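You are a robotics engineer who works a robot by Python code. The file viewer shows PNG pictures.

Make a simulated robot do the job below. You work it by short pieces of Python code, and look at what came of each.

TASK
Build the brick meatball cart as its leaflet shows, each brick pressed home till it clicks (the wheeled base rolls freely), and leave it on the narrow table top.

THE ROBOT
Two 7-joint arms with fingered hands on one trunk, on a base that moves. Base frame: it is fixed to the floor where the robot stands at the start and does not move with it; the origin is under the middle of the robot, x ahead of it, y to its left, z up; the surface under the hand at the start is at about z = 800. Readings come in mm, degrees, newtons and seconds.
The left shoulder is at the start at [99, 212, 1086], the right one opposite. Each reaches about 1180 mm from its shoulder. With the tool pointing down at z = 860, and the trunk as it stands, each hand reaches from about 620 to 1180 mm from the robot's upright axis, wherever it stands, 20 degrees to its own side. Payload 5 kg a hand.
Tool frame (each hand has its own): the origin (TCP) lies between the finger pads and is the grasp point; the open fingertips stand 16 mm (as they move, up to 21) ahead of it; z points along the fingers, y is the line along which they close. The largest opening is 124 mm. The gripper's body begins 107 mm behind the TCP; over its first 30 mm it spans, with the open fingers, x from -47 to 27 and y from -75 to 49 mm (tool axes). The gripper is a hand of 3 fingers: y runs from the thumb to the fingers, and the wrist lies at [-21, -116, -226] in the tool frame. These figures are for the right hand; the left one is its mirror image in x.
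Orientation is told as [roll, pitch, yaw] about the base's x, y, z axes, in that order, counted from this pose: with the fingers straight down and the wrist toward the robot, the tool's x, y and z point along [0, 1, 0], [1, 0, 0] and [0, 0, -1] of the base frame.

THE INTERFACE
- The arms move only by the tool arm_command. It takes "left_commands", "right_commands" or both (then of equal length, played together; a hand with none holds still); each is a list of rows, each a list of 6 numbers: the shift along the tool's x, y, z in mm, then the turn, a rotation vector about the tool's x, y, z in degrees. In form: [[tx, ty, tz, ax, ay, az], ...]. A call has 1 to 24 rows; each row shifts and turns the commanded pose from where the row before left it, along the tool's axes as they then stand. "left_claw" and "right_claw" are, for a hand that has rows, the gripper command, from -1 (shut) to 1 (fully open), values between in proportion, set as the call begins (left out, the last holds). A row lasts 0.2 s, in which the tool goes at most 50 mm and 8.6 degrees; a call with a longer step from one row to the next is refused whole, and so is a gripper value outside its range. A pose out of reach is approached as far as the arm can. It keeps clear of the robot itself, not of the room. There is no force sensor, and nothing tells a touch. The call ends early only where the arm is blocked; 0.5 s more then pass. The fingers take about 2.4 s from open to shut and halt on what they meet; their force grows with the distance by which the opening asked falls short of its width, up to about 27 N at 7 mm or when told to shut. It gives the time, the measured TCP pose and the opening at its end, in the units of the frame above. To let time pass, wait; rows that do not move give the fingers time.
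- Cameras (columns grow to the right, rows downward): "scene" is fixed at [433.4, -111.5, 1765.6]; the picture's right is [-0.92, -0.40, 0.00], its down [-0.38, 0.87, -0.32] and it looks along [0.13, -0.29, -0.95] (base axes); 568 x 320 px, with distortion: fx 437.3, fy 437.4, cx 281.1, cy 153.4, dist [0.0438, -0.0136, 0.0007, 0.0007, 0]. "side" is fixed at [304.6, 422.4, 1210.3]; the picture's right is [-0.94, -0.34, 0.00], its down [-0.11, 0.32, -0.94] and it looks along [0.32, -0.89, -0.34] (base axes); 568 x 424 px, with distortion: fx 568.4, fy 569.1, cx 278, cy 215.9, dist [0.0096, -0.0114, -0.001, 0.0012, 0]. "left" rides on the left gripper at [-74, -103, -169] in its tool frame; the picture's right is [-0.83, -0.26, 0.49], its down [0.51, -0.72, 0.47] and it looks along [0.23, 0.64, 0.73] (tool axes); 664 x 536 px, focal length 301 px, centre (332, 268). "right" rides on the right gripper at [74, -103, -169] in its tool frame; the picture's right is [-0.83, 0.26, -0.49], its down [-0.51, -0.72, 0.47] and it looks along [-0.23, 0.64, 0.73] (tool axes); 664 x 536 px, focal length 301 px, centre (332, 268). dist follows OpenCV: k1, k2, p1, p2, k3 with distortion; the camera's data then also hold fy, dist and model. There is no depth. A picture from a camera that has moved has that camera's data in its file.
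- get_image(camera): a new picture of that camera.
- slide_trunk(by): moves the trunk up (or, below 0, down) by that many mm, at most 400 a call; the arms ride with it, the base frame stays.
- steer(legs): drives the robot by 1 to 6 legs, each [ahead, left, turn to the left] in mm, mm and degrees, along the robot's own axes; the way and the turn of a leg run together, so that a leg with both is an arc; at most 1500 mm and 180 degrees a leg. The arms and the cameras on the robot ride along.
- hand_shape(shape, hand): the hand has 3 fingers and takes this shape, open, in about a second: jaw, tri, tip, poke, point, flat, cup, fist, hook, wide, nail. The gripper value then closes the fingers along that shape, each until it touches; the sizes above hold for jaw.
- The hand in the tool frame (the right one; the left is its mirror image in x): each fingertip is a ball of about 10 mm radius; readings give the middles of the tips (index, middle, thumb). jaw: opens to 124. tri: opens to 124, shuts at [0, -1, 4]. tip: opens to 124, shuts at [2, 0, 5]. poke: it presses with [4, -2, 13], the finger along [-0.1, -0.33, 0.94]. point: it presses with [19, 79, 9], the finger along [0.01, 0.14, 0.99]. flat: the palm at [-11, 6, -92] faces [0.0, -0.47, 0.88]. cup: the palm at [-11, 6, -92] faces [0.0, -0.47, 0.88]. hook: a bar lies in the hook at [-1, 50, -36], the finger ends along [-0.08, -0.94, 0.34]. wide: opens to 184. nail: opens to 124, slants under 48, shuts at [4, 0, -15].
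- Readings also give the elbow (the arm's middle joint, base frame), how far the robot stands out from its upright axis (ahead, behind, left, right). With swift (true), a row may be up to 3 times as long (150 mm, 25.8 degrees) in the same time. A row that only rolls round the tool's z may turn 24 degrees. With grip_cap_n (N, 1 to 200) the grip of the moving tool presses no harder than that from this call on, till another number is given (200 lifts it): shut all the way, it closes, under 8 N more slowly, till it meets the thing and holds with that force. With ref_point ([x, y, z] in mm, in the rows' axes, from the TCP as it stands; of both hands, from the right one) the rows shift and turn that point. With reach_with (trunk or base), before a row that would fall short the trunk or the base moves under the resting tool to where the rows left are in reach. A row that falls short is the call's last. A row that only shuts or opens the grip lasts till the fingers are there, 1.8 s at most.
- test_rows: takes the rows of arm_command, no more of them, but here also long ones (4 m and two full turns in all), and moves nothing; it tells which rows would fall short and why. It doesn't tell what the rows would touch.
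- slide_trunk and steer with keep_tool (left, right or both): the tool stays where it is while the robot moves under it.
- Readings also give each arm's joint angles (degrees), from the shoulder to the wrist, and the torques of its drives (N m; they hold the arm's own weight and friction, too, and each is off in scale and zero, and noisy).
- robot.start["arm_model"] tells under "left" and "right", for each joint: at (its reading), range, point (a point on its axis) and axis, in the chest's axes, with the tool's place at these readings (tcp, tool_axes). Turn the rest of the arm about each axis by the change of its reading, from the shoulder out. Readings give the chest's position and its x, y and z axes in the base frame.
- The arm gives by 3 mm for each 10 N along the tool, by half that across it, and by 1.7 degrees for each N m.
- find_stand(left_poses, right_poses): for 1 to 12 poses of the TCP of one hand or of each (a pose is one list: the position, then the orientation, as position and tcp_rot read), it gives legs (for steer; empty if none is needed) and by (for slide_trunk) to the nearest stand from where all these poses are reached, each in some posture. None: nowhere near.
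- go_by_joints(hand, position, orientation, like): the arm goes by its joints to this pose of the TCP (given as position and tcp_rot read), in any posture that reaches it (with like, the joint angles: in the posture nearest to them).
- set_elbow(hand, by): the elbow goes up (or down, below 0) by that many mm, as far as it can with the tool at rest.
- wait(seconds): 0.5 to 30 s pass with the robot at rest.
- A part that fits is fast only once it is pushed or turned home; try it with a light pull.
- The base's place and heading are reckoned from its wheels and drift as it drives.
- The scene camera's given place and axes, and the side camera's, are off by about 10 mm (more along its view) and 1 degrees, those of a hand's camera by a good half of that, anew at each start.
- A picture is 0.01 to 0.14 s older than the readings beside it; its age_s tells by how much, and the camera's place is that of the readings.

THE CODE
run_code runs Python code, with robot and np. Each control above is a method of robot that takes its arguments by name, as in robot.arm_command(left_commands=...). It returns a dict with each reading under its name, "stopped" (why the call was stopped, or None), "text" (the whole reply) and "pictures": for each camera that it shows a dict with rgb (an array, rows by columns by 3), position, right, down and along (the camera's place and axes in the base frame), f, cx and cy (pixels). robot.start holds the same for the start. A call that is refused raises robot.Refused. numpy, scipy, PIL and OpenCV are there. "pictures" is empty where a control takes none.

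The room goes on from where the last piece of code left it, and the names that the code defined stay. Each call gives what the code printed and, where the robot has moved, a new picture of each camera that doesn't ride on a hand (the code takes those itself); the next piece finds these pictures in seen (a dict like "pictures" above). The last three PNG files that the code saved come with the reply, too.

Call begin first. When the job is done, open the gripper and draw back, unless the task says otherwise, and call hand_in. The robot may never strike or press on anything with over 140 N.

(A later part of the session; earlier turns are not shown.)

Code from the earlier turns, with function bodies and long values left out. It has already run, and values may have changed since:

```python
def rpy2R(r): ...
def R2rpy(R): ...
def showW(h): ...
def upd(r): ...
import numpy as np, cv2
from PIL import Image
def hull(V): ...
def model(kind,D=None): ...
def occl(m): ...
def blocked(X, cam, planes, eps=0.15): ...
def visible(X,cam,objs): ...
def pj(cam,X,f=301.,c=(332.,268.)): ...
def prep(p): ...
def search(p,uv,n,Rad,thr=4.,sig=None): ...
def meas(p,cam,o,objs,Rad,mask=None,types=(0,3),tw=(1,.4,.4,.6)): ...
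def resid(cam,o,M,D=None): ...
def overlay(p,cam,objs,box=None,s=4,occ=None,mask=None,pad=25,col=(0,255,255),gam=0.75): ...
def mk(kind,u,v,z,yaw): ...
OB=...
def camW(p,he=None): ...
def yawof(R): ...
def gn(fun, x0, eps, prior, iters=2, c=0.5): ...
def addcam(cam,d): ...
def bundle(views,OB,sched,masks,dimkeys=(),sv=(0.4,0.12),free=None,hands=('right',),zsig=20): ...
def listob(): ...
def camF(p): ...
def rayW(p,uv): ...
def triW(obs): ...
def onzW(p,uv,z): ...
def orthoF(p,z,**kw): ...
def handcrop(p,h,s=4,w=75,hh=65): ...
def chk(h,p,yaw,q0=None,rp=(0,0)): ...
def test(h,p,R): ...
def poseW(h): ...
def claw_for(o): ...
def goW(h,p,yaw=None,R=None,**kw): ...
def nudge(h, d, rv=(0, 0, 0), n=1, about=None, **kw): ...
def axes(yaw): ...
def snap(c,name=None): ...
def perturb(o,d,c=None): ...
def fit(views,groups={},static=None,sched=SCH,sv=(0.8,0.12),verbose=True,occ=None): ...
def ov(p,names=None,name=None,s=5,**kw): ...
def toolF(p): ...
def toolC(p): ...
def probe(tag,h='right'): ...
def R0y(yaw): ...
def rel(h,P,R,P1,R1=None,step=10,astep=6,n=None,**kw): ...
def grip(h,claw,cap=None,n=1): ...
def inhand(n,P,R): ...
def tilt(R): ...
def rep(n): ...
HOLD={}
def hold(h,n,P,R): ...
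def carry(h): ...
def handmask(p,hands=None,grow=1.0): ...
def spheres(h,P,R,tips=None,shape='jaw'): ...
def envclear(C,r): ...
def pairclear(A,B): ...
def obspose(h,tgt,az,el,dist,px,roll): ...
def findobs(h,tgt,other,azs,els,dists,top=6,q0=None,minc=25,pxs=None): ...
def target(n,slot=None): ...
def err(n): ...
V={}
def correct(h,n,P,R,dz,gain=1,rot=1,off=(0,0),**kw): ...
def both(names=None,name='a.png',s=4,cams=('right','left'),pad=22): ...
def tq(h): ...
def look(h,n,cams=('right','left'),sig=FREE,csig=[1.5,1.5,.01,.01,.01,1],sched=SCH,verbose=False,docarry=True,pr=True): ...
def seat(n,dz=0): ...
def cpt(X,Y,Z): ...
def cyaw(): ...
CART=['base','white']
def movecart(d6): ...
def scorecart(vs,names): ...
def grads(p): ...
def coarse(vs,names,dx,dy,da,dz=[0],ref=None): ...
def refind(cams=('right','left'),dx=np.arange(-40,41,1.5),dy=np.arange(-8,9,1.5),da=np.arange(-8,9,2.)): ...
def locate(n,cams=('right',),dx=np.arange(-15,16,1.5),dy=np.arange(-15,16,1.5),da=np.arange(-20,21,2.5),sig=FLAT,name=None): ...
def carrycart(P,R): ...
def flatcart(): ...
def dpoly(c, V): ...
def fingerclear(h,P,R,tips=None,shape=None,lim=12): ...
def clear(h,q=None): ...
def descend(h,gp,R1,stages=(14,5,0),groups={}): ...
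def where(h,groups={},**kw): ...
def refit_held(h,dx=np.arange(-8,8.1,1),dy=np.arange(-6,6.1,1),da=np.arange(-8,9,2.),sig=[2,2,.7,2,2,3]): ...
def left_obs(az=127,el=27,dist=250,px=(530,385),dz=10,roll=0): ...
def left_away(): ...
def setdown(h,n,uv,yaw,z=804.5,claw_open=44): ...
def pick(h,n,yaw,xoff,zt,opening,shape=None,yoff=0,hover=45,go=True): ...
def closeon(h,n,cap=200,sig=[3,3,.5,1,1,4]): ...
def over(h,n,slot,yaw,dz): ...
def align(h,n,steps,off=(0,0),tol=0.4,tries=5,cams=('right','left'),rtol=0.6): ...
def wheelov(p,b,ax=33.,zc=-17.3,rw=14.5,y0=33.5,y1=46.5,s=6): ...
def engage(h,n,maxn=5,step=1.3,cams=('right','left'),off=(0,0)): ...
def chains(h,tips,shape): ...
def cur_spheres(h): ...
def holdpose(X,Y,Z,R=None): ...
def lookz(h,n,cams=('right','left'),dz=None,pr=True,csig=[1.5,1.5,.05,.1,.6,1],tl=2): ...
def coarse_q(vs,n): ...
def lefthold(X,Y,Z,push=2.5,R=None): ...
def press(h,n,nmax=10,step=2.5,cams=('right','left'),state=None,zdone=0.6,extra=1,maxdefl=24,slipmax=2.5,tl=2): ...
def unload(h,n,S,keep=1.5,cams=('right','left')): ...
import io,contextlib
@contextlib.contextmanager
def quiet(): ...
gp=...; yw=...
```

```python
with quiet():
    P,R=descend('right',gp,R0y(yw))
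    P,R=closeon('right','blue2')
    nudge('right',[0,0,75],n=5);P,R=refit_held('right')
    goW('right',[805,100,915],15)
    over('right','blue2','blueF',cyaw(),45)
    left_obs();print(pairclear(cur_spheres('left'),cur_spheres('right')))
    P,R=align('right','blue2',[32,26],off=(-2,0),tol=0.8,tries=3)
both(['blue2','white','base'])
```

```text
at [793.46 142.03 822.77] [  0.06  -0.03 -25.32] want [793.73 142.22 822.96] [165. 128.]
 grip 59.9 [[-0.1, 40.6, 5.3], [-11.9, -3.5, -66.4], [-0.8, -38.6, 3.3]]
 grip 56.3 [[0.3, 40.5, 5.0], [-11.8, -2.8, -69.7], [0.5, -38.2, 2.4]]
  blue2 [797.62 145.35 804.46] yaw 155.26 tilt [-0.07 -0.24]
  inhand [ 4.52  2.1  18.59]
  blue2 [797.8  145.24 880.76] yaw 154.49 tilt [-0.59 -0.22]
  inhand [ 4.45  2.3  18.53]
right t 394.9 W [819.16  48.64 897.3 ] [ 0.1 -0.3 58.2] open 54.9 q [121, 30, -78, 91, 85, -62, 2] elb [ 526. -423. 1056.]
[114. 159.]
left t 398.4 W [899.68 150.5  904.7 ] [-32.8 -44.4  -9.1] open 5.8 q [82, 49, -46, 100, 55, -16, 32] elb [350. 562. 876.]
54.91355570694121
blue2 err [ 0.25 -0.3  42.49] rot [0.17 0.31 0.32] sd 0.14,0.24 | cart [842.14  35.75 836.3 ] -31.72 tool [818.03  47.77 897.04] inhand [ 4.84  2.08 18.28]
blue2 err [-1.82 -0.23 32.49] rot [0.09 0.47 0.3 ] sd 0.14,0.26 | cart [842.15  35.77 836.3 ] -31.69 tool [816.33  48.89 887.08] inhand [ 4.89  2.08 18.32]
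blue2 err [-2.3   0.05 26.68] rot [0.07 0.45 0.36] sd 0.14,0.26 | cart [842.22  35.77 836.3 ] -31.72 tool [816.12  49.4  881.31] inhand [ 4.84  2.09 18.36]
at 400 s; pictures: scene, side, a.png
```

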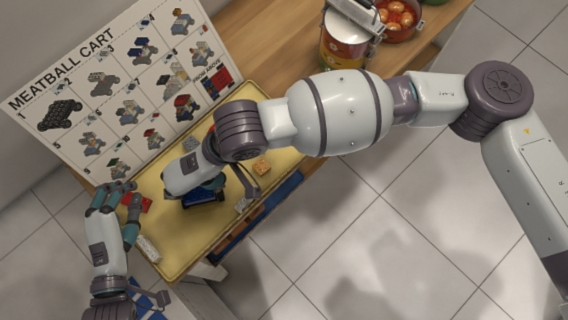

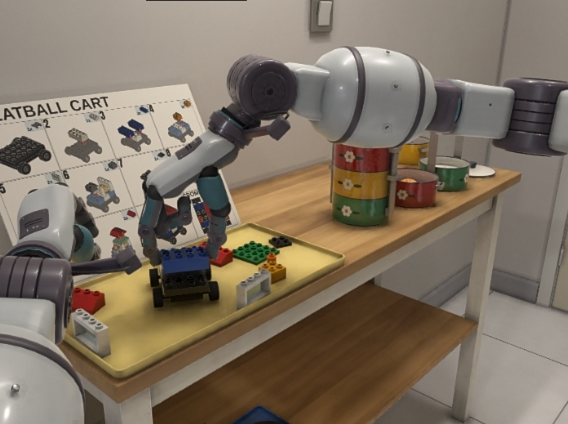

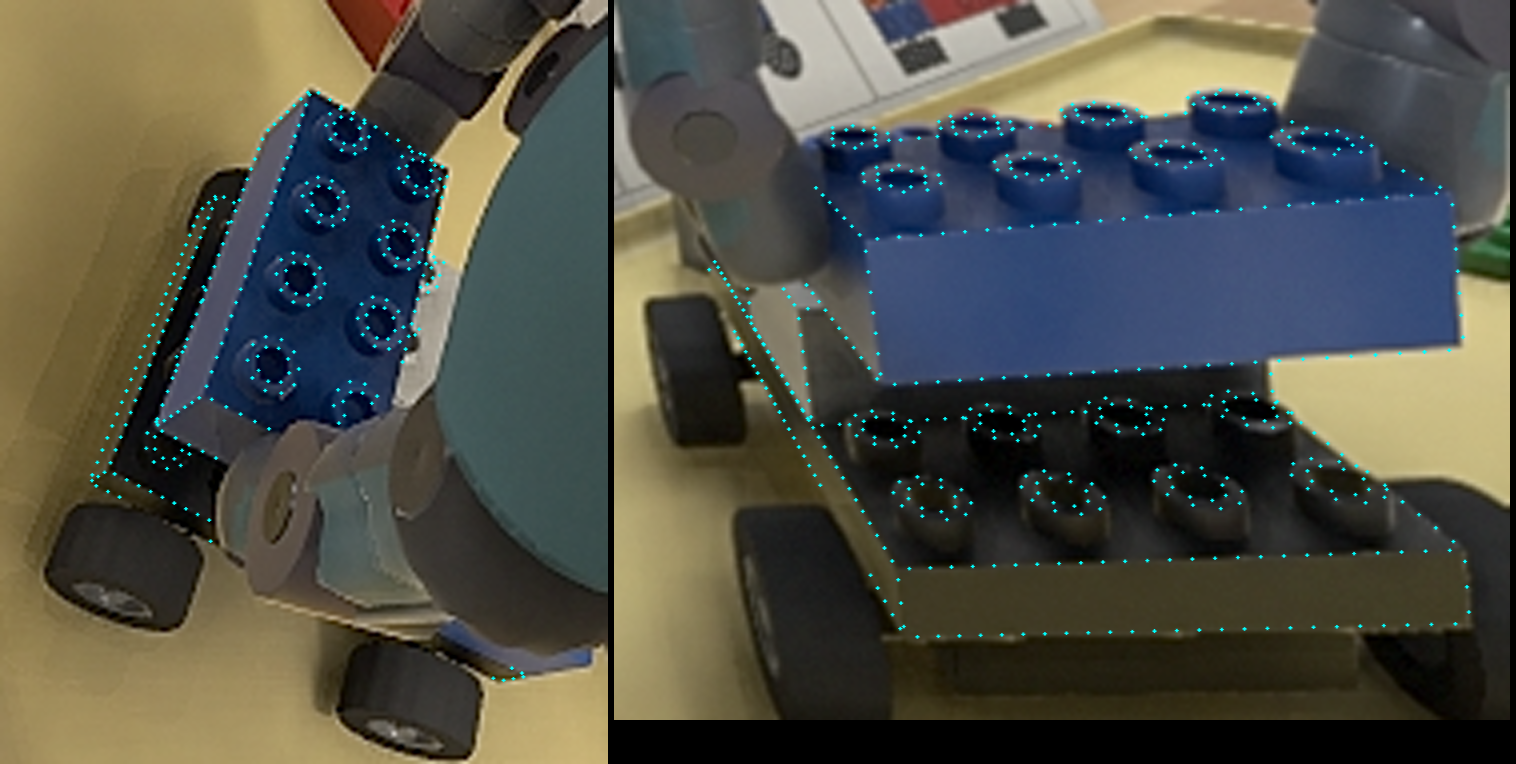

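```python
P,R=align('right','blue2',[20,13],off=(-1.6,0),tol=0.8,tries=2,rtol=0.7)
P,R=align('right','blue2',[9,6.5],off=(-0.5,0),tol=0.45,tries=5,rtol=0.7)
P,R=engage('right','blue2',off=(-0.3,0))
both(['blue2','white','base'])
```

```text
blue2 err [-2.28  0.08 26.68] rot [0.11 0.45 0.39] sd 0.14,0.26 | cart [842.2   35.76 836.3 ] -31.72 tool [816.13  49.4  881.3 ] inhand [ 4.84  2.11 18.36]
blue2 err [-2.09 -0.07 20.02] rot [0.05 0.38 0.42] sd 0.14,0.25 | cart [842.14  35.69 836.3 ] -31.77 tool [816.2   49.14 874.6 ] inhand [ 4.86  2.08 18.31]
blue2 err [-0.9  -0.25 12.08] rot [0.16 0.39 0.42] sd 0.13,0.25 | cart [842.16  35.69 836.3 ] -31.74 tool [817.01  48.29 866.77] inhand [ 4.82  2.18 18.42]
blue2 err [-0.9  -0.25 12.08] rot [0.18 0.42 0.43] sd 0.13,0.24 | cart [842.16  35.69 836.3 ] -31.74 tool [817.01  48.28 866.77] inhand [ 4.83  2.19 18.41]
blue2 err [-0.97  0.82  9.26] rot [0.2  0.38 0.51] sd 0.13,0.25 | cart [842.18  35.74 836.3 ] -31.78 tool [817.51  49.28 864.  ] inhand [ 4.78  2.23 18.47]
blue2 err [-0.24 -0.34  6.03] rot [0.2  0.41 0.42] sd 0.13,0.25 | cart [842.17  35.79 836.3 ] -31.72 tool [817.45  47.9  860.85] inhand [ 4.76  2.27 18.55]
blue2 err [-1.05 -0.54  4.83] rot [ 0.28  0.39 -0.43] sd 0.13,0.26 | cart [842.34  35.6  836.3 ] -31.78 tool [817.39  47.82 859.48] inhand [ 5.33  2.13 18.39]
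blue2 err [-1.03 -0.51  4.3 ] rot [ 0.25  0.01 -0.22] sd 0.13,0.25 | cart [842.33  35.39 836.3 ] -32.01 tool [817.44  47.81 858.96] inhand [ 5.25  2.1  18.39]
blue2 err [-1.03 -0.9   4.21] rot [ 0.18 -0.3  -0.46] sd 0.13,0.26 | cart [841.92  35.71 836.31] -31.75 tool [816.7   47.68 858.6 ] inhand [ 5.22  2.1  18.11]
  engaged: defl 2.1
at 404 s; pictures: scene, side, a.png
```

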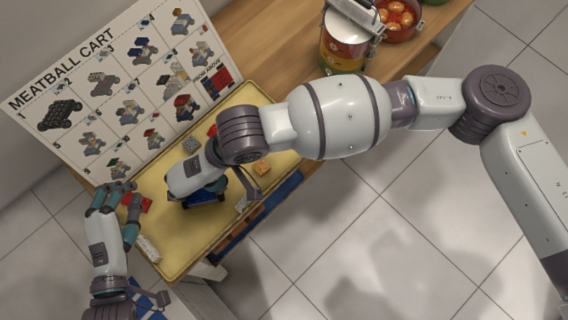

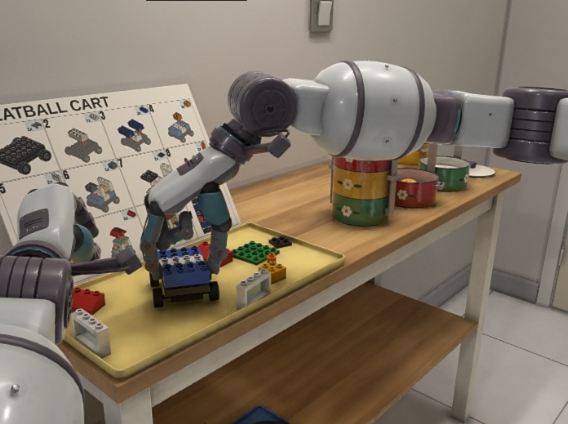

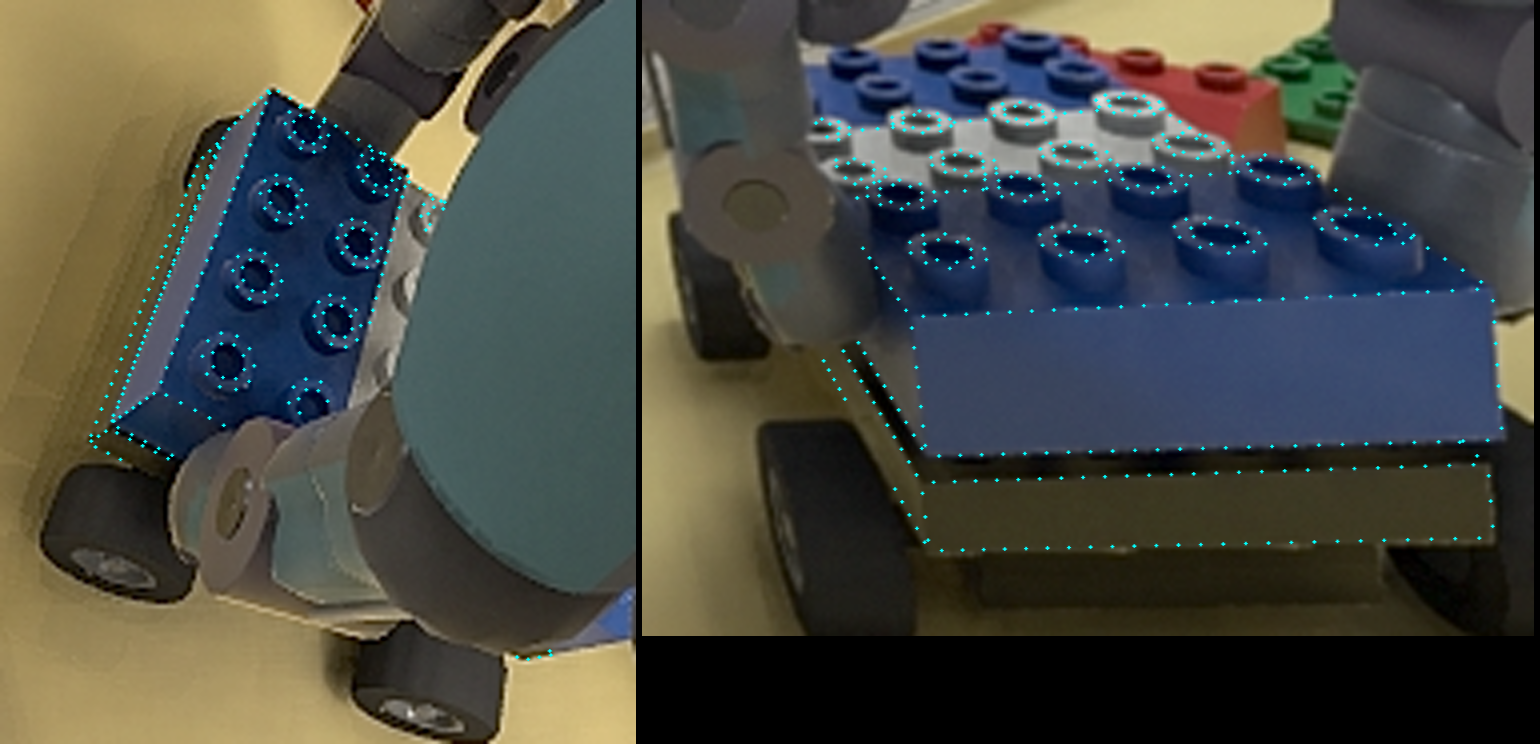

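```python
nudge('right',[0,0,4],n=2)
P,R=align('right','blue2',[6.0],off=(0,0.1),tol=0.35,tries=6,rtol=0.7)
P,R=engage('right','blue2',off=(0,0))
```

```text
blue2 err [-0.66 -1.31  6.09] rot [ 0.31  0.19 -0.49] sd 0.13,0.24 | cart [841.61  35.95 836.31] -31.73 tool [816.65  47.37 860.72] inhand [ 5.35  2.02 18.35]
blue2 err [-0.32  0.31  7.27] rot [ 0.3   0.53 -0.76] sd 0.13,0.25 | cart [841.73  35.88 836.31] -31.78 tool [817.74  48.5  861.82] inhand [ 5.21  2.13 18.27]
blue2 err [-0.02  0.08  5.07] rot [ 0.29  0.33 -0.75] sd 0.13,0.26 | cart [842.46  35.39 836.31] -31.80 tool [818.54  47.68 859.59] inhand [ 5.14  2.14 18.24]
blue2 err [0.32 0.02 4.01] rot [0.27 0.17 0.11] sd 0.13,0.26 | cart [842.51  35.38 836.31] -31.77 tool [818.43  47.72 858.48] inhand [ 4.63  2.11 18.18]
blue2 err [0.04 0.03 3.59] rot [0.15 0.38 0.05] sd 0.13,0.26 | cart [842.73  35.21 836.32] -31.66 tool [818.41  47.7  857.9 ] inhand [ 4.64  2.05 18.03]
blue2 err [-0.83  0.03  3.79] rot [ 0.11  0.82 -0.26] sd 0.13,0.26 | cart [842.4   35.51 836.32] -31.37 tool [817.46  48.41 857.68] inhand [ 4.76  1.87 17.61]
blue2 err [0.04 0.02 3.38] rot [ 0.14  0.83 -0.01] sd 0.13,0.25 | cart [842.28  35.48 836.32] -31.64 tool [818.24  48.27 857.31] inhand [ 4.73  1.62 17.64]
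  engaged: defl 2.6
at 408 s; pictures: scene, side
```

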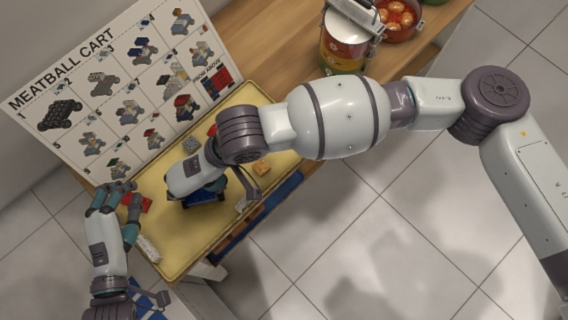

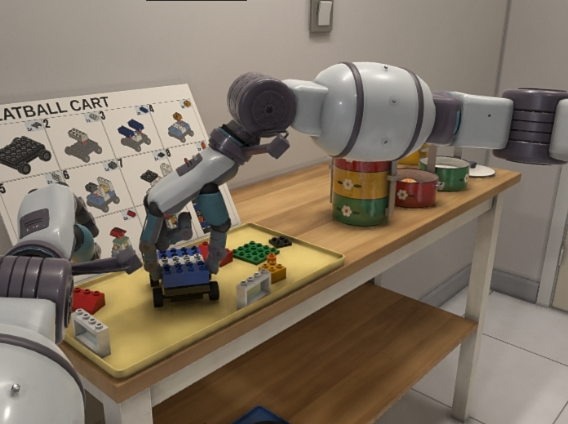

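```python
S=press('right','blue2',nmax=8,step=2.2,slipmax=3)
both(['blue2','white','base'])
```

```text
blue2 z 3.16 xy [0.05 0.02] rot [0.21 1.3  0.02] sd 0.11 | cart [841.49  35.95 836.38] -31.69 tilt [-0.07  0.01] tool [817.49  48.6  857.02] [ 4.83  1.72 17.53]
     defl 1.9 dtq -3.6 [[0.3, 40.5, 5.0], [0.6, -38.3, 3.6]]
blue2 z 3.03 xy [0.05 0.02] rot [0.31 1.76 0.02] sd 0.11 | cart [841.66  35.84 836.4 ] -31.69 tilt [-0.12 -0.05] tool [817.86  48.66 856.58] [ 4.91  1.47 17.23]
     defl 3.7 dtq -6.9 [[-0.2, 38.6, 5.6], [0.6, -38.3, 3.6]]
blue2 z 2.83 xy [0.05 0.01] rot [0.49 2.17 0.03] sd 0.11 | cart [841.31  36.13 836.43] -31.68 tilt [-0.16 -0.04] tool [817.49  48.84 856.14] [ 4.97  1.53 16.98]
     defl 5.4 dtq -10.3 [[-0.2, 38.6, 5.6], [0.6, -38.3, 3.6]]
blue2 z 2.77 xy [0.05 0.01] rot [0.55 2.17 0.05] sd 0.11 | cart [841.51  35.96 836.45] -31.77 tilt [-0.18  0.03] tool [817.68  48.68 856.  ] [ 4.96  1.57 16.85]
     defl 7.5 dtq -12.1 [[-0.2, 38.6, 5.6], [0.6, -38.3, 3.6]]
blue2 z 1.50 xy [-0.16 -0.05] rot [0.81 1.7  0.1 ] sd 0.11 | cart [841.98  35.86 836.45] -31.87 tilt [-0.23 -0.07] tool [817.54  48.82 854.62] [ 4.51  1.66 16.81]
     defl 8.3 dtq -14.2 [[-0.2, 38.6, 5.6], [0.6, -38.3, 3.6]]
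blue2 z 0.23 xy [-0.08  0.06] rot [ 0.87  1.16 -0.04] sd 0.11 | cart [841.75  35.77 836.48] -31.71 tilt [-0.24  0.66] tool [817.56  48.78 853.54] [ 4.62  1.5  16.62]
     defl 9.4 dtq -14.9 [[-0.2, 38.6, 5.6], [0.6, -38.3, 3.6]]
blue2 z 0.26 xy [-0.05  0.03] rot [ 0.99  1.09 -0.05] sd 0.11 | cart [841.64  35.85 836.5 ] -31.65 tilt [-0.27  0.87] tool [817.54  48.79 853.39] [ 4.71  1.45 16.33]
     defl 11.5 dtq -18.9 [[-0.2, 38.6, 5.6], [0.6, -38.3, 3.6]]
at 412 s; pictures: scene, side, a.png
```

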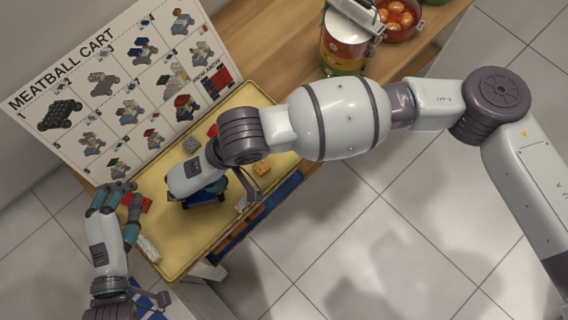

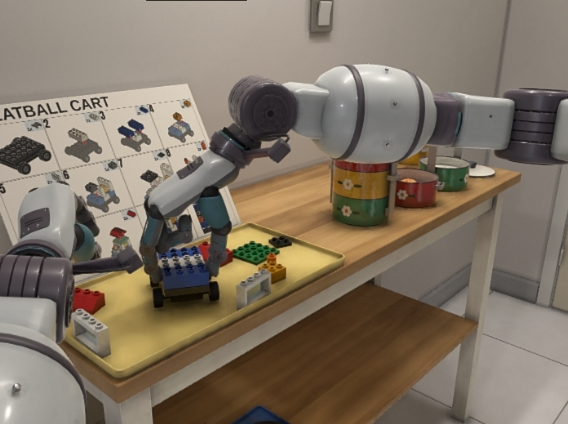

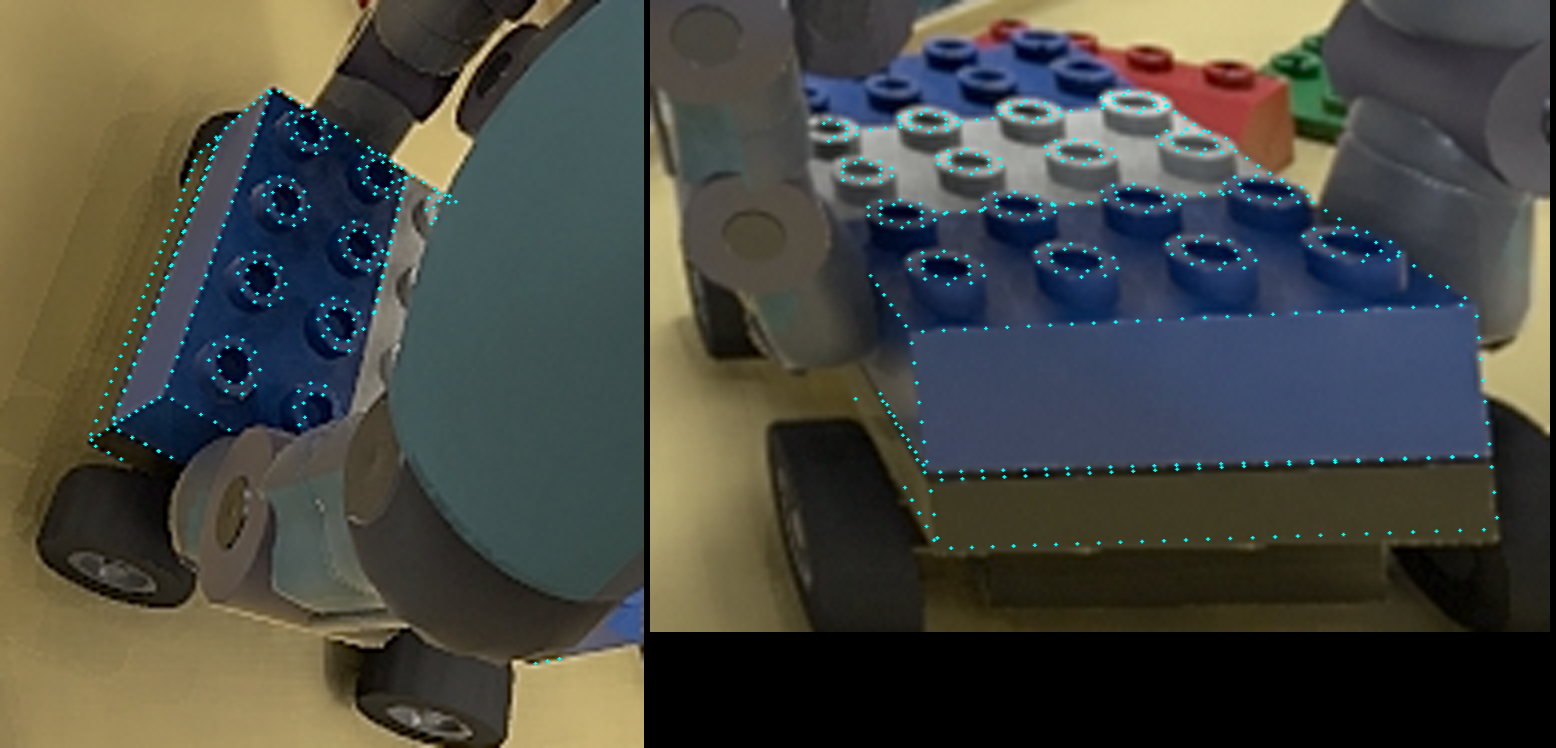

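```python
def seam(p,pts,s=8,pad=12,gam=0.6):
    uv=pj(camF(p),np.array([cpt(*q) for q in pts]));box=np.r_[uv.min(0)-pad,uv.max(0)+pad].astype(int).clip(0,[664,536,664,536])
    im=(255*(p['rgb'][box[1]:box[3],box[0]:box[2]]/255.)**gam).astype('u1');return cv2.resize(im,None,fx=s,fy=s,interpolation=cv2.INTER_CUBIC)
def vstack(ims,name):
    w=max(i.shape[1] for i in ims);Image.fromarray(np.vstack([np.pad(i,((0,4),(0,w-i.shape[1]),(0,0))) for i in ims])).save(name)
FLATC=[1.5,1.5,.01,.01,.01,1]
lookz.__defaults__=(('right','left'),None,True,FLATC,2)
flatcart();ims=[seam(V['left'],[(-48,32,0),(-48,-32,0)])]
for i in range(4):
    S['done']=0;S=press('right','blue2',nmax=1,step=2,state=S,slipmax=4);ims.append(seam(V['left'],[(-48,32,0),(-48,-32,0)]))
    if S['zin']-HOLD['right'][1][2]>3:break
vstack(ims,'a.png')
```

```text
blue2 z -0.10 xy [-0.05  0.05] rot [-0.04  1.48 -0.02] sd 0.11 | cart [842.06  35.86 836.31] -31.75 tilt [-0.01  0.  ] tool [817.68  48.9  852.7 ] [ 4.44  1.61 16.51]
     defl 12.8 dtq -19.7 [[0.6, 39.1, 3.4], [0.6, -38.3, 3.6]]
blue2 z 0.02 xy [0.02 0.01] rot [0.   0.05 0.01] sd 0.10 | cart [841.72  35.91 836.32] -31.77 tilt [-0.01  0.01] tool [817.41  49.15 852.16] [ 4.35  1.36 15.84]
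     defl 14.3 dtq -22.6 [[0.6, 39.1, 3.4], [0.6, -38.3, 3.6]]
blue2 z 0.04 xy [0.02 0.01] rot [-0.01 -0.01  0.01] sd 0.11 | cart [841.37  36.15 836.33] -31.72 tilt [-0.02  0.  ] tool [817.08  49.4  851.63] [ 4.35  1.29 15.29]
     defl 15.7 dtq -25.6 [[0.6, 39.1, 3.4], [0.6, -38.3, 3.6]]
blue2 z 0.11 xy [ 0.02 -0.01] rot [ 0.05 -0.08  0.02] sd 0.11 | cart [841.57  35.92 836.34] -31.79 tilt [-0.03 -0.  ] tool [817.39  49.31 851.01] [ 4.4   1.09 14.59]
     defl 17.1 dtq -28.0 [[0.6, 39.1, 3.4], [0.6, -38.3, 3.6]]
at 414 s; pictures: scene, side, a.png
```

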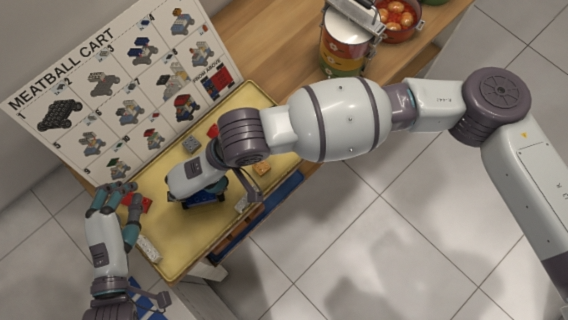

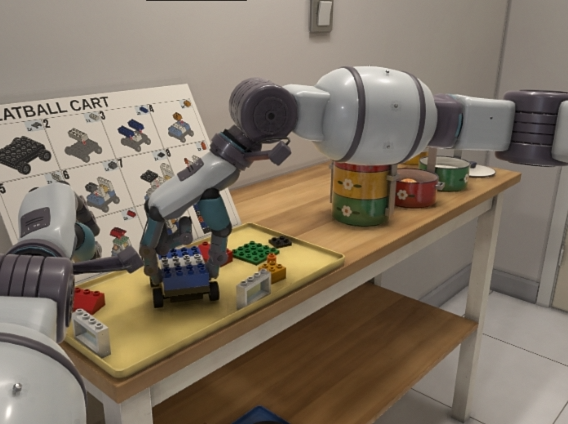

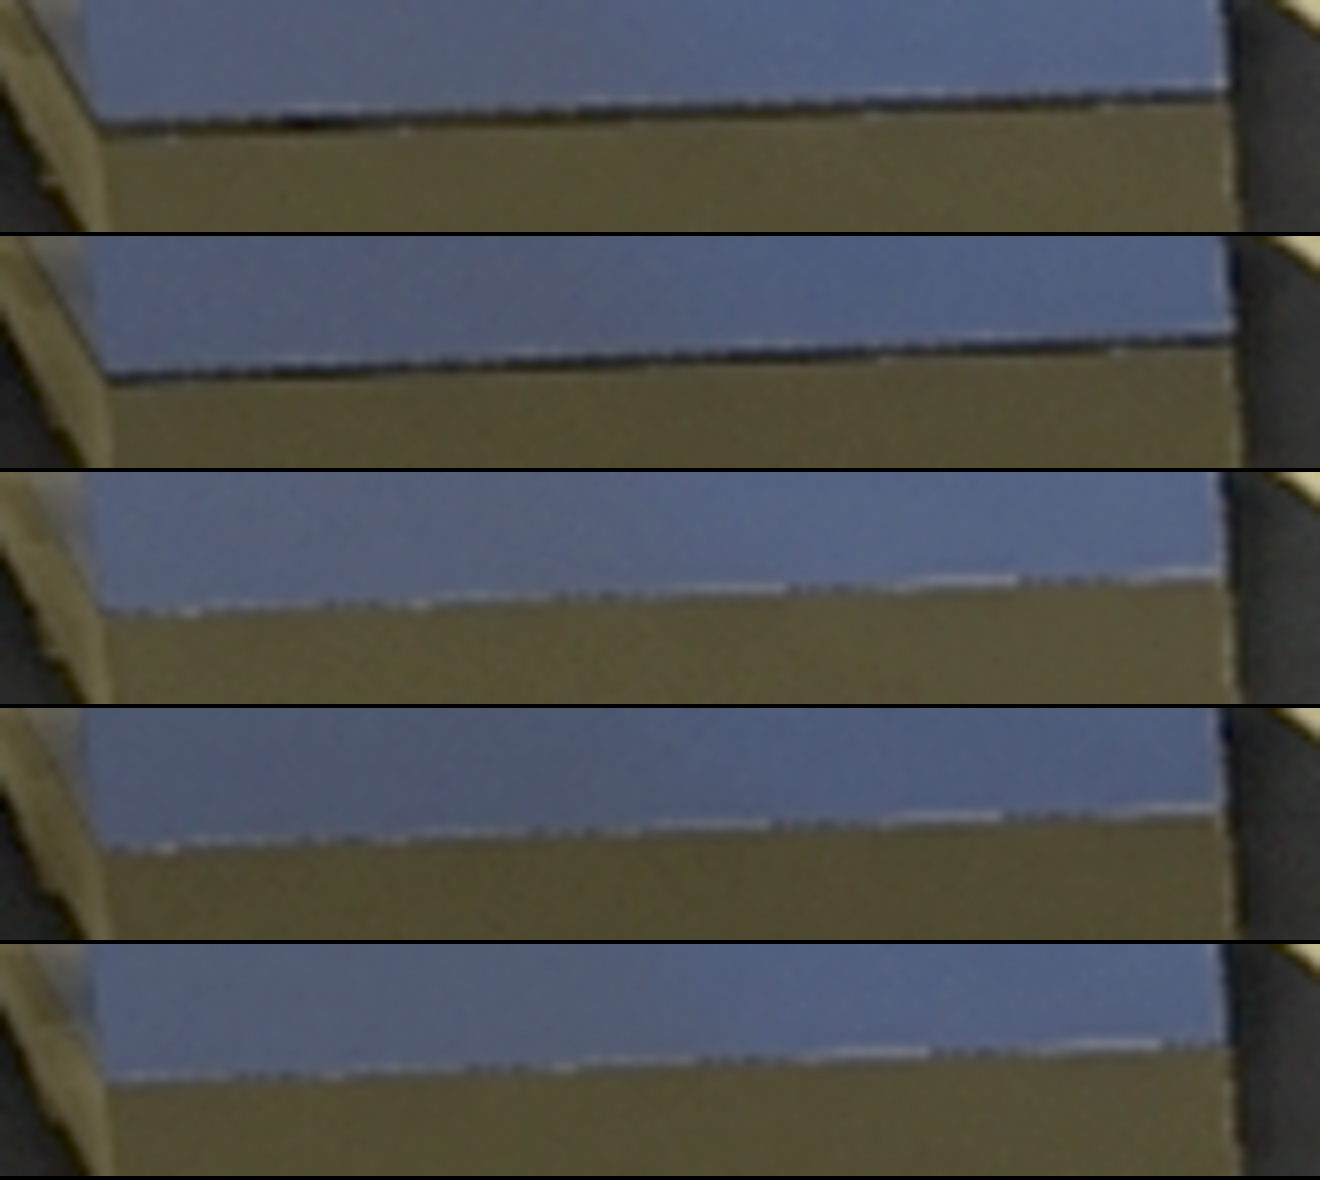

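```python
def release(h,n,opening,up=45):
    grip(h,claw_for(opening),200);HOLD.pop(h);nudge(h,[0,0,up],n=4);seat(n)
    if n not in CART:CART.append(n)
    flatcart();P,R=look(h,n);flatcart();return P,R
unload('right','blue2',S,keep=3)
release('right','blue2',80)
grip('right',-0.9)
# right camera: low view of the near (-Y) side
res=findobs('right',cpt(0,-32,8),[cur_spheres('left')],[-150,-135,-122,-110],[20,28],[170,200,230],top=6,minc=30)
```

```text
blue2 z 0.11 xy [0.03 0.01] rot [-0.06 -0.07 -0.01] sd 0.11 | cart [842.43  35.4  836.34] -31.73 tilt [-0.04 -0.  ] tool [818.41  48.9  852.27] [ 4.38  0.96 15.86]
 grip 76.4 [[0.1, 49.8, 3.9], [-13.5, -4.0, -57.1], [0.3, -50.0, 2.6]]
blue2 err [-0.01  0.03  0.13] rot [ 0.03 -0.01 -0.16] sd 0.13,0.25 | cart [842.83  35.28 836.3 ] -31.58 tool [819.16  49.3  893.28]
 grip 5.7 [[3.1, 12.6, 4.6], [-13.5, -4.0, -57.1], [0.7, -13.1, 4.1]]
(170, -150, 28, (164, 440), 0, 16, 180) [905. -63. 892.] [ 39. -50. -13.] [ 72.  33. -39. 107. -10. -32.  77.] [ 362. -452.  767.]
(170, -150, 20, (104, 400), -15, 17, 199) [899. -84. 906.] [ 23. -61.  -2.] [ 66.  29. -31. 109. -16. -29.  63.] [ 339. -428.  733.]
(170, -150, 20, (164, 440), -15, 16, 161) [897. -46. 919.] [ 27. -64.   4.] [ 68.  29. -32. 105.  -7. -17.  57.] [ 348. -423.  737.]
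(170, -150, 28, (104, 400), -15, 27, 195) [906. -79. 903.] [ 15. -54.   4.] [ 76.  36. -43. 109.  -8. -38.  66.] [ 376. -474.  798.]
(170, -150, 28, (164, 440), -15, 17, 156) [906. -41. 913.] [ 20. -57.  10.] [ 74.  32. -37. 105.   3. -25.  53.] [ 375. -446.  773.]
(170, -135, 28, (104, 400), -15, 23, 170) [926. -56. 903.] [ 15. -54.  19.] [ 83.  39. -48. 100.  12. -19.  55.] [ 398. -491.  840.]
at 421 s; pictures: scene, side
```

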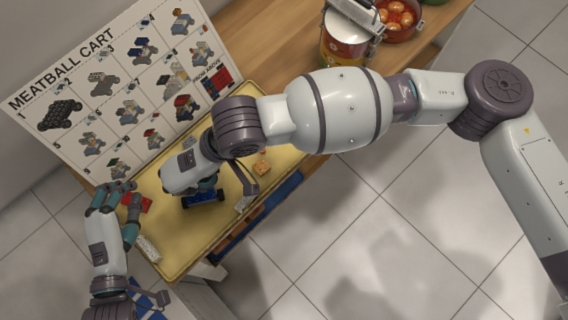

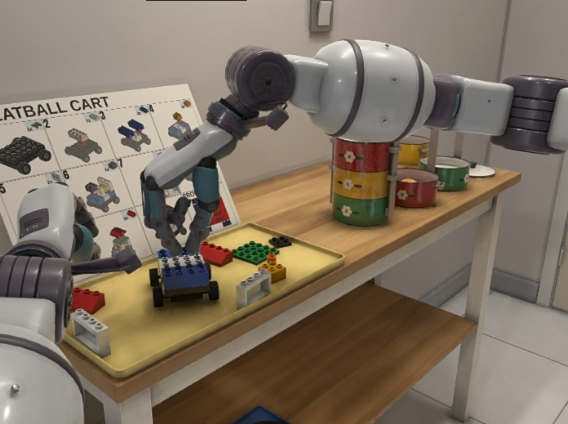

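```python
RP,RR=obspose('right',cpt(0,-32,8),-135,30,175,(120,400),-15);print(RP,R2rpy(RR),envclear(*spheres('right',RP,RR)))
goW('right',[850,-10,950],R=rpy2R([5,-20,40]));showW('right')
goW('right',RP+[-20,0,50],R=RR);showW('right');print(clear('right'))
goW('right',RP,R=RR);showW('right');print(clear('right'))
P,R=look('right','white');flatcart();P,R=look('right','blue1');flatcart()
Image.fromarray(seam(V['right'],[(-48,-32,-10),(48,-32,-10),(-48,-32,25),(48,-32,25)],s=6)).save('a.png');Image.fromarray(V['right']['rgb']).save('b.png')
```

```text
[922.83 -50.41 902.24] [ 14.55 -51.33  21.14] 28.1945996699842
right t 421.9 W [850.03  -8.03 948.3 ] [  5.  -19.7  40.5] open 5.7 q [116, 42, -73, 101, 71, -46, 22] elb [ 473. -505. 1034.]
right t 423.7 W [904.25 -52.38 953.2 ] [ 14.5 -51.4  21. ] open 5.7 q [89, 43, -51, 105, 22, -24, 51] elb [ 407. -513.  879.]
[93. 75.]
right t 424.6 W [921.79 -50.22 904.7 ] [ 14.5 -51.5  21.2] open 5.7 q [86, 40, -50, 100, 19, -20, 50] elb [ 405. -497.  853.]
[87. 15.]
white err [0.23 0.11 0.14] rot [ 0.21 -0.08  0.09] sd 0.14,0.26 | cart [842.76  35.36 836.3 ] -31.71 tool [922.39 -51.24 904.  ]
blue1 err [-0.09  0.12  0.08] rot [ 0.21 -0.42  0.12] sd 0.17,0.27 | cart [842.85  35.23 836.3 ] -31.66 tool [922.37 -51.2  903.99]
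at 425 s; pictures: scene, side, a.png, b.png
```

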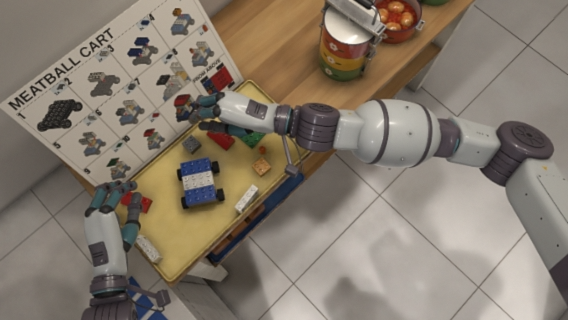

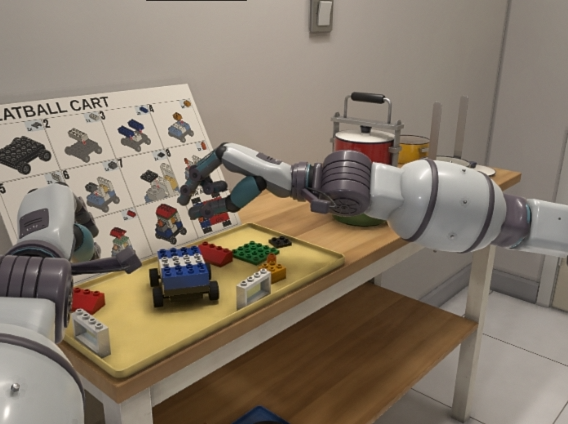

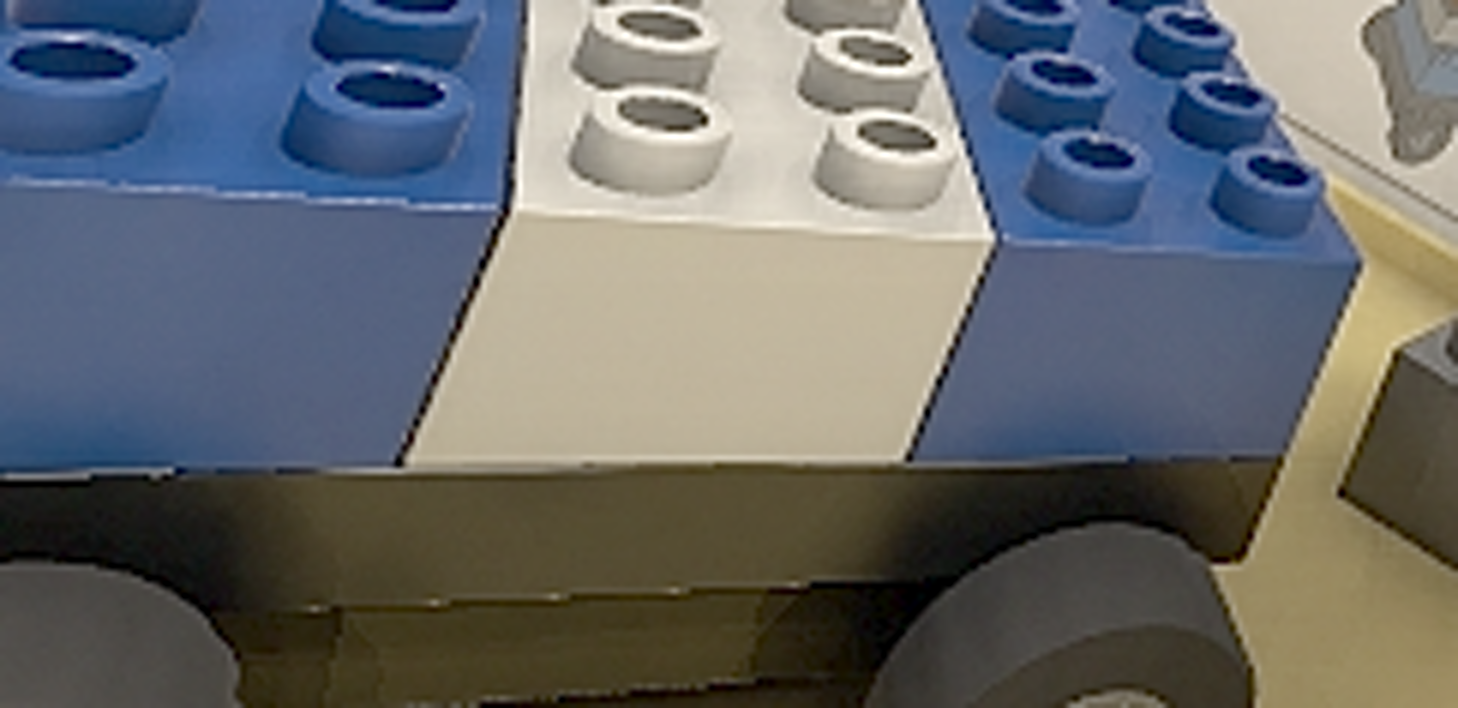

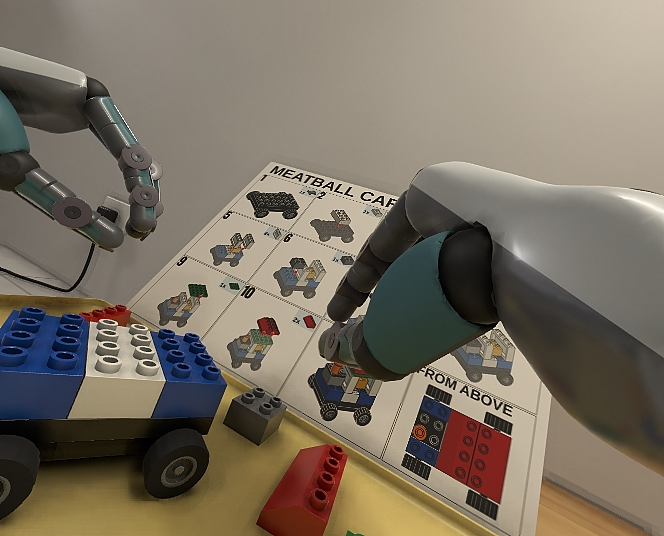

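```python
with quiet():
    goW('right',RP+[-20,0,55],R=RR);goW('right',[810,-70,930],R=rpy2R([0,-15,10]));showW('right')
    yw=yawof(OB['yellow']['R'])
    gp=pick('right','yellow',yw,-1,22.3,46,'tip')
    P,R=descend('right',gp,R0y(yw))
    P,R=closeon('right','yellow')
    nudge('right',[0,0,75],n=5);P,R=refit_held('right')
both(['yellow'],cams=('right',),s=5,pad=40)
```

```text
right t 427.2 W [807.51 -71.78 931.  ] [  0.3 -15.    9.9] open 5.7 q [105, 41, -60, 115, 39, -80, 54] elb [ 463. -497.  964.]
 grip 43.4 [[-0.1, 33.0, 4.7], [-13.5, -4.0, -57.1], [0.4, -33.6, 4.6]]
right t 430.6 W [776.43 -92.55 861.9 ] [ 0.3  0.1 -3.8] open 43.4 q [104, 38, -62, 112, 44, -95, 64] elb [ 469. -478.  952.]
  yellow [777.11 -91.82 804.46] yaw -3.79 tilt [-0. -0.]
  clear: thumb0:yellow 6.8,rim 3.2,floor 6.7 | thumb1:rim 5.7 | index0:yellow 7.2,orange 9.5,floor 7.6 | index1:orange 11.3 | middle0:floor 69.4
 at [777.52 -92.65 826.53] [ 0.25  0.13 -3.4 ] want [777.04 -92.82 826.76] [140. 137.]
 grip 27.7 [[2.5, 22.5, 4.8], [-11.5, -3.9, -66.6], [0.3, -23.4, 3.3]]
 grip 25.8 [[2.5, 22.5, 4.8], [-12.0, -2.3, -70.1], [-0.8, -23.4, 3.3]]
  yellow [778.8  -92.35 804.56] yaw -1.42 tilt [-0.08  0.14]
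  inhand [ 0.32  1.29 22.36]
  yellow [778.26 -92.24 880.02] yaw -1.39 tilt [-0.36  0.04]
  inhand [ 0.27  1.16 22.31]
at 437 s; pictures: scene, side, a.png
```

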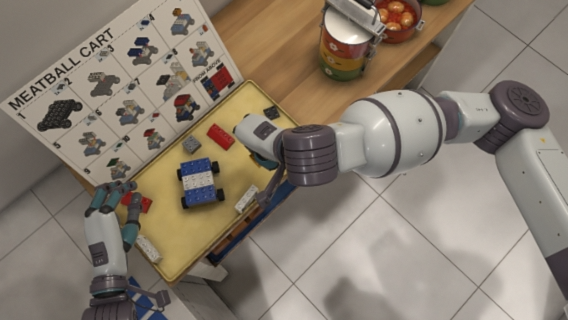

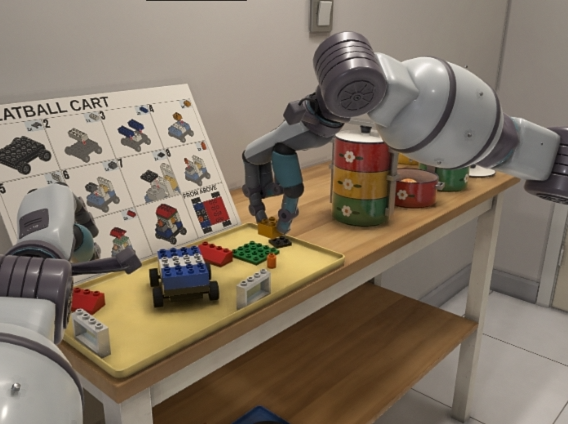

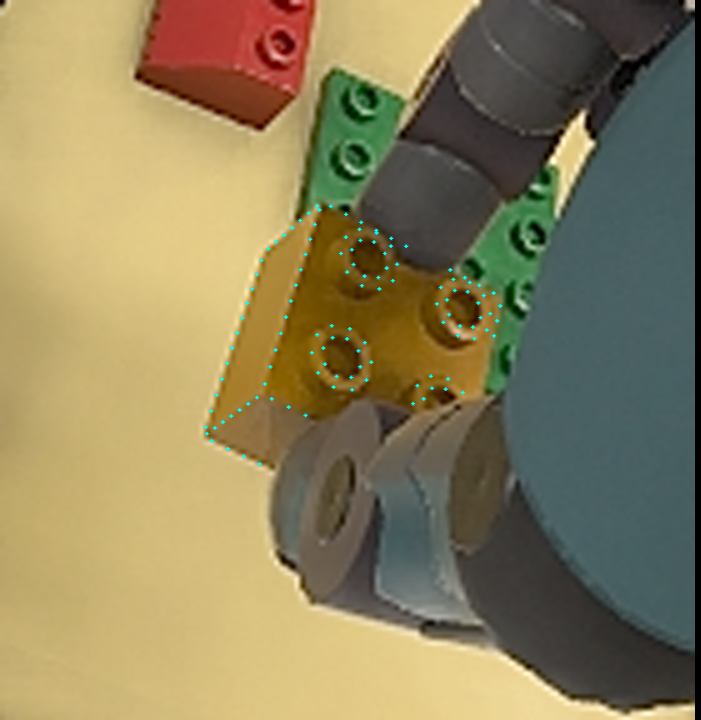

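```python
upd(robot.set_elbow(hand='right',by=80));showW('right')
with quiet():
    goW('right',[820,-20,930],25)
    over('right','yellow','yellow',cyaw()-2,35)
    left_obs(dz=22)
    P,R=align('right','yellow',[18,11],tol=0.8,tries=2)
    P,R=align('right','yellow',[6.5],tol=0.4,tries=6,rtol=0.7)
both(['yellow','white','blue1'])
```

```text
right t 438.1 W [778.34 -90.88 902.4 ] [ 0.1  0.3 -3.4] open 25.5 q [120, 42, -77, 112, 54, -88, 71] elb [ 478. -501. 1052.]
right t 440.9 W [855.63  27.41 913.6 ] [-0.2 -0.5 56. ] open 25.5 q [119, 29, -72, 86, 83, -66, -1] elb [ 531. -413. 1039.]
[101. 155.]
left t 441.4 W [899.   149.78 919.1 ] [-33.3 -44.2  -8.8] open 5.8 q [84, 50, -46, 101, 55, -17, 34] elb [356. 563. 879.]
yellow err [-2.71 -1.12 36.37] rot [-0.2  -0.3  -1.38] sd 0.19,0.45 | cart [842.89  35.36 836.3 ] -31.67 tool [853.84  26.28 913.64] inhand [ 0.89  0.67 21.77]
yellow err [-0.36 -1.59 16.8 ] rot [-0.38  0.48  0.09] sd 0.19,0.47 | cart [842.85  35.34 836.3 ] -31.66 tool [855.79  24.51 894.17] inhand [ 0.92  0.73 21.88]
yellow err [ 0.03  0.59 11.43] rot [-0.32  0.61 -0.03] sd 0.18,0.46 | cart [842.82  35.32 836.3 ] -31.63 tool [857.28  26.11 888.8 ] inhand [ 0.98  0.71 21.88]
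yellow err [ 0.04  0.56 11.44] rot [-0.37  0.59 -0.07] sd 0.18,0.46 | cart [842.82  35.32 836.3 ] -31.64 tool [857.28  26.12 888.8 ] inhand [ 0.97  0.68 21.86]
yellow err [ 0.88 -0.26  6.72] rot [-0.46  0.46 -0.07] sd 0.20,0.50 | cart [842.79  35.37 836.3 ] -31.64 tool [857.5   25.08 884.05] inhand [ 0.93  0.65 21.83]
yellow err [-0.76 -0.17  8.21] rot [-0.16  0.6  -1.04] sd 0.19,0.48 | cart [842.78  35.33 836.3 ] -31.60 tool [856.49  25.79 885.53] inhand [ 1.34  0.61 21.84]
yellow err [-0.8  -0.07  5.96] rot [-0.06  0.71 -0.91] sd 0.19,0.47 | cart [842.8   35.39 836.3 ] -31.65 tool [856.52  25.91 883.31] inhand [ 1.35  0.66 21.86]
yellow err [ 0.79 -0.47  7.46] rot [-0.14  0.56 -0.98] sd 0.18,0.48 | cart [842.82  35.37 836.3 ] -31.61 tool [857.64  24.74 884.89] inhand [ 1.28  0.67 21.94]
yellow err [-0.21 -0.39  6.41] rot [-0.26  0.65 -0.86] sd 0.20,0.50 | cart [842.82  35.35 836.3 ] -31.64 tool [856.91  25.36 883.77] inhand [ 1.33  0.59 21.86]
at 445 s; pictures: scene, side, a.png
```

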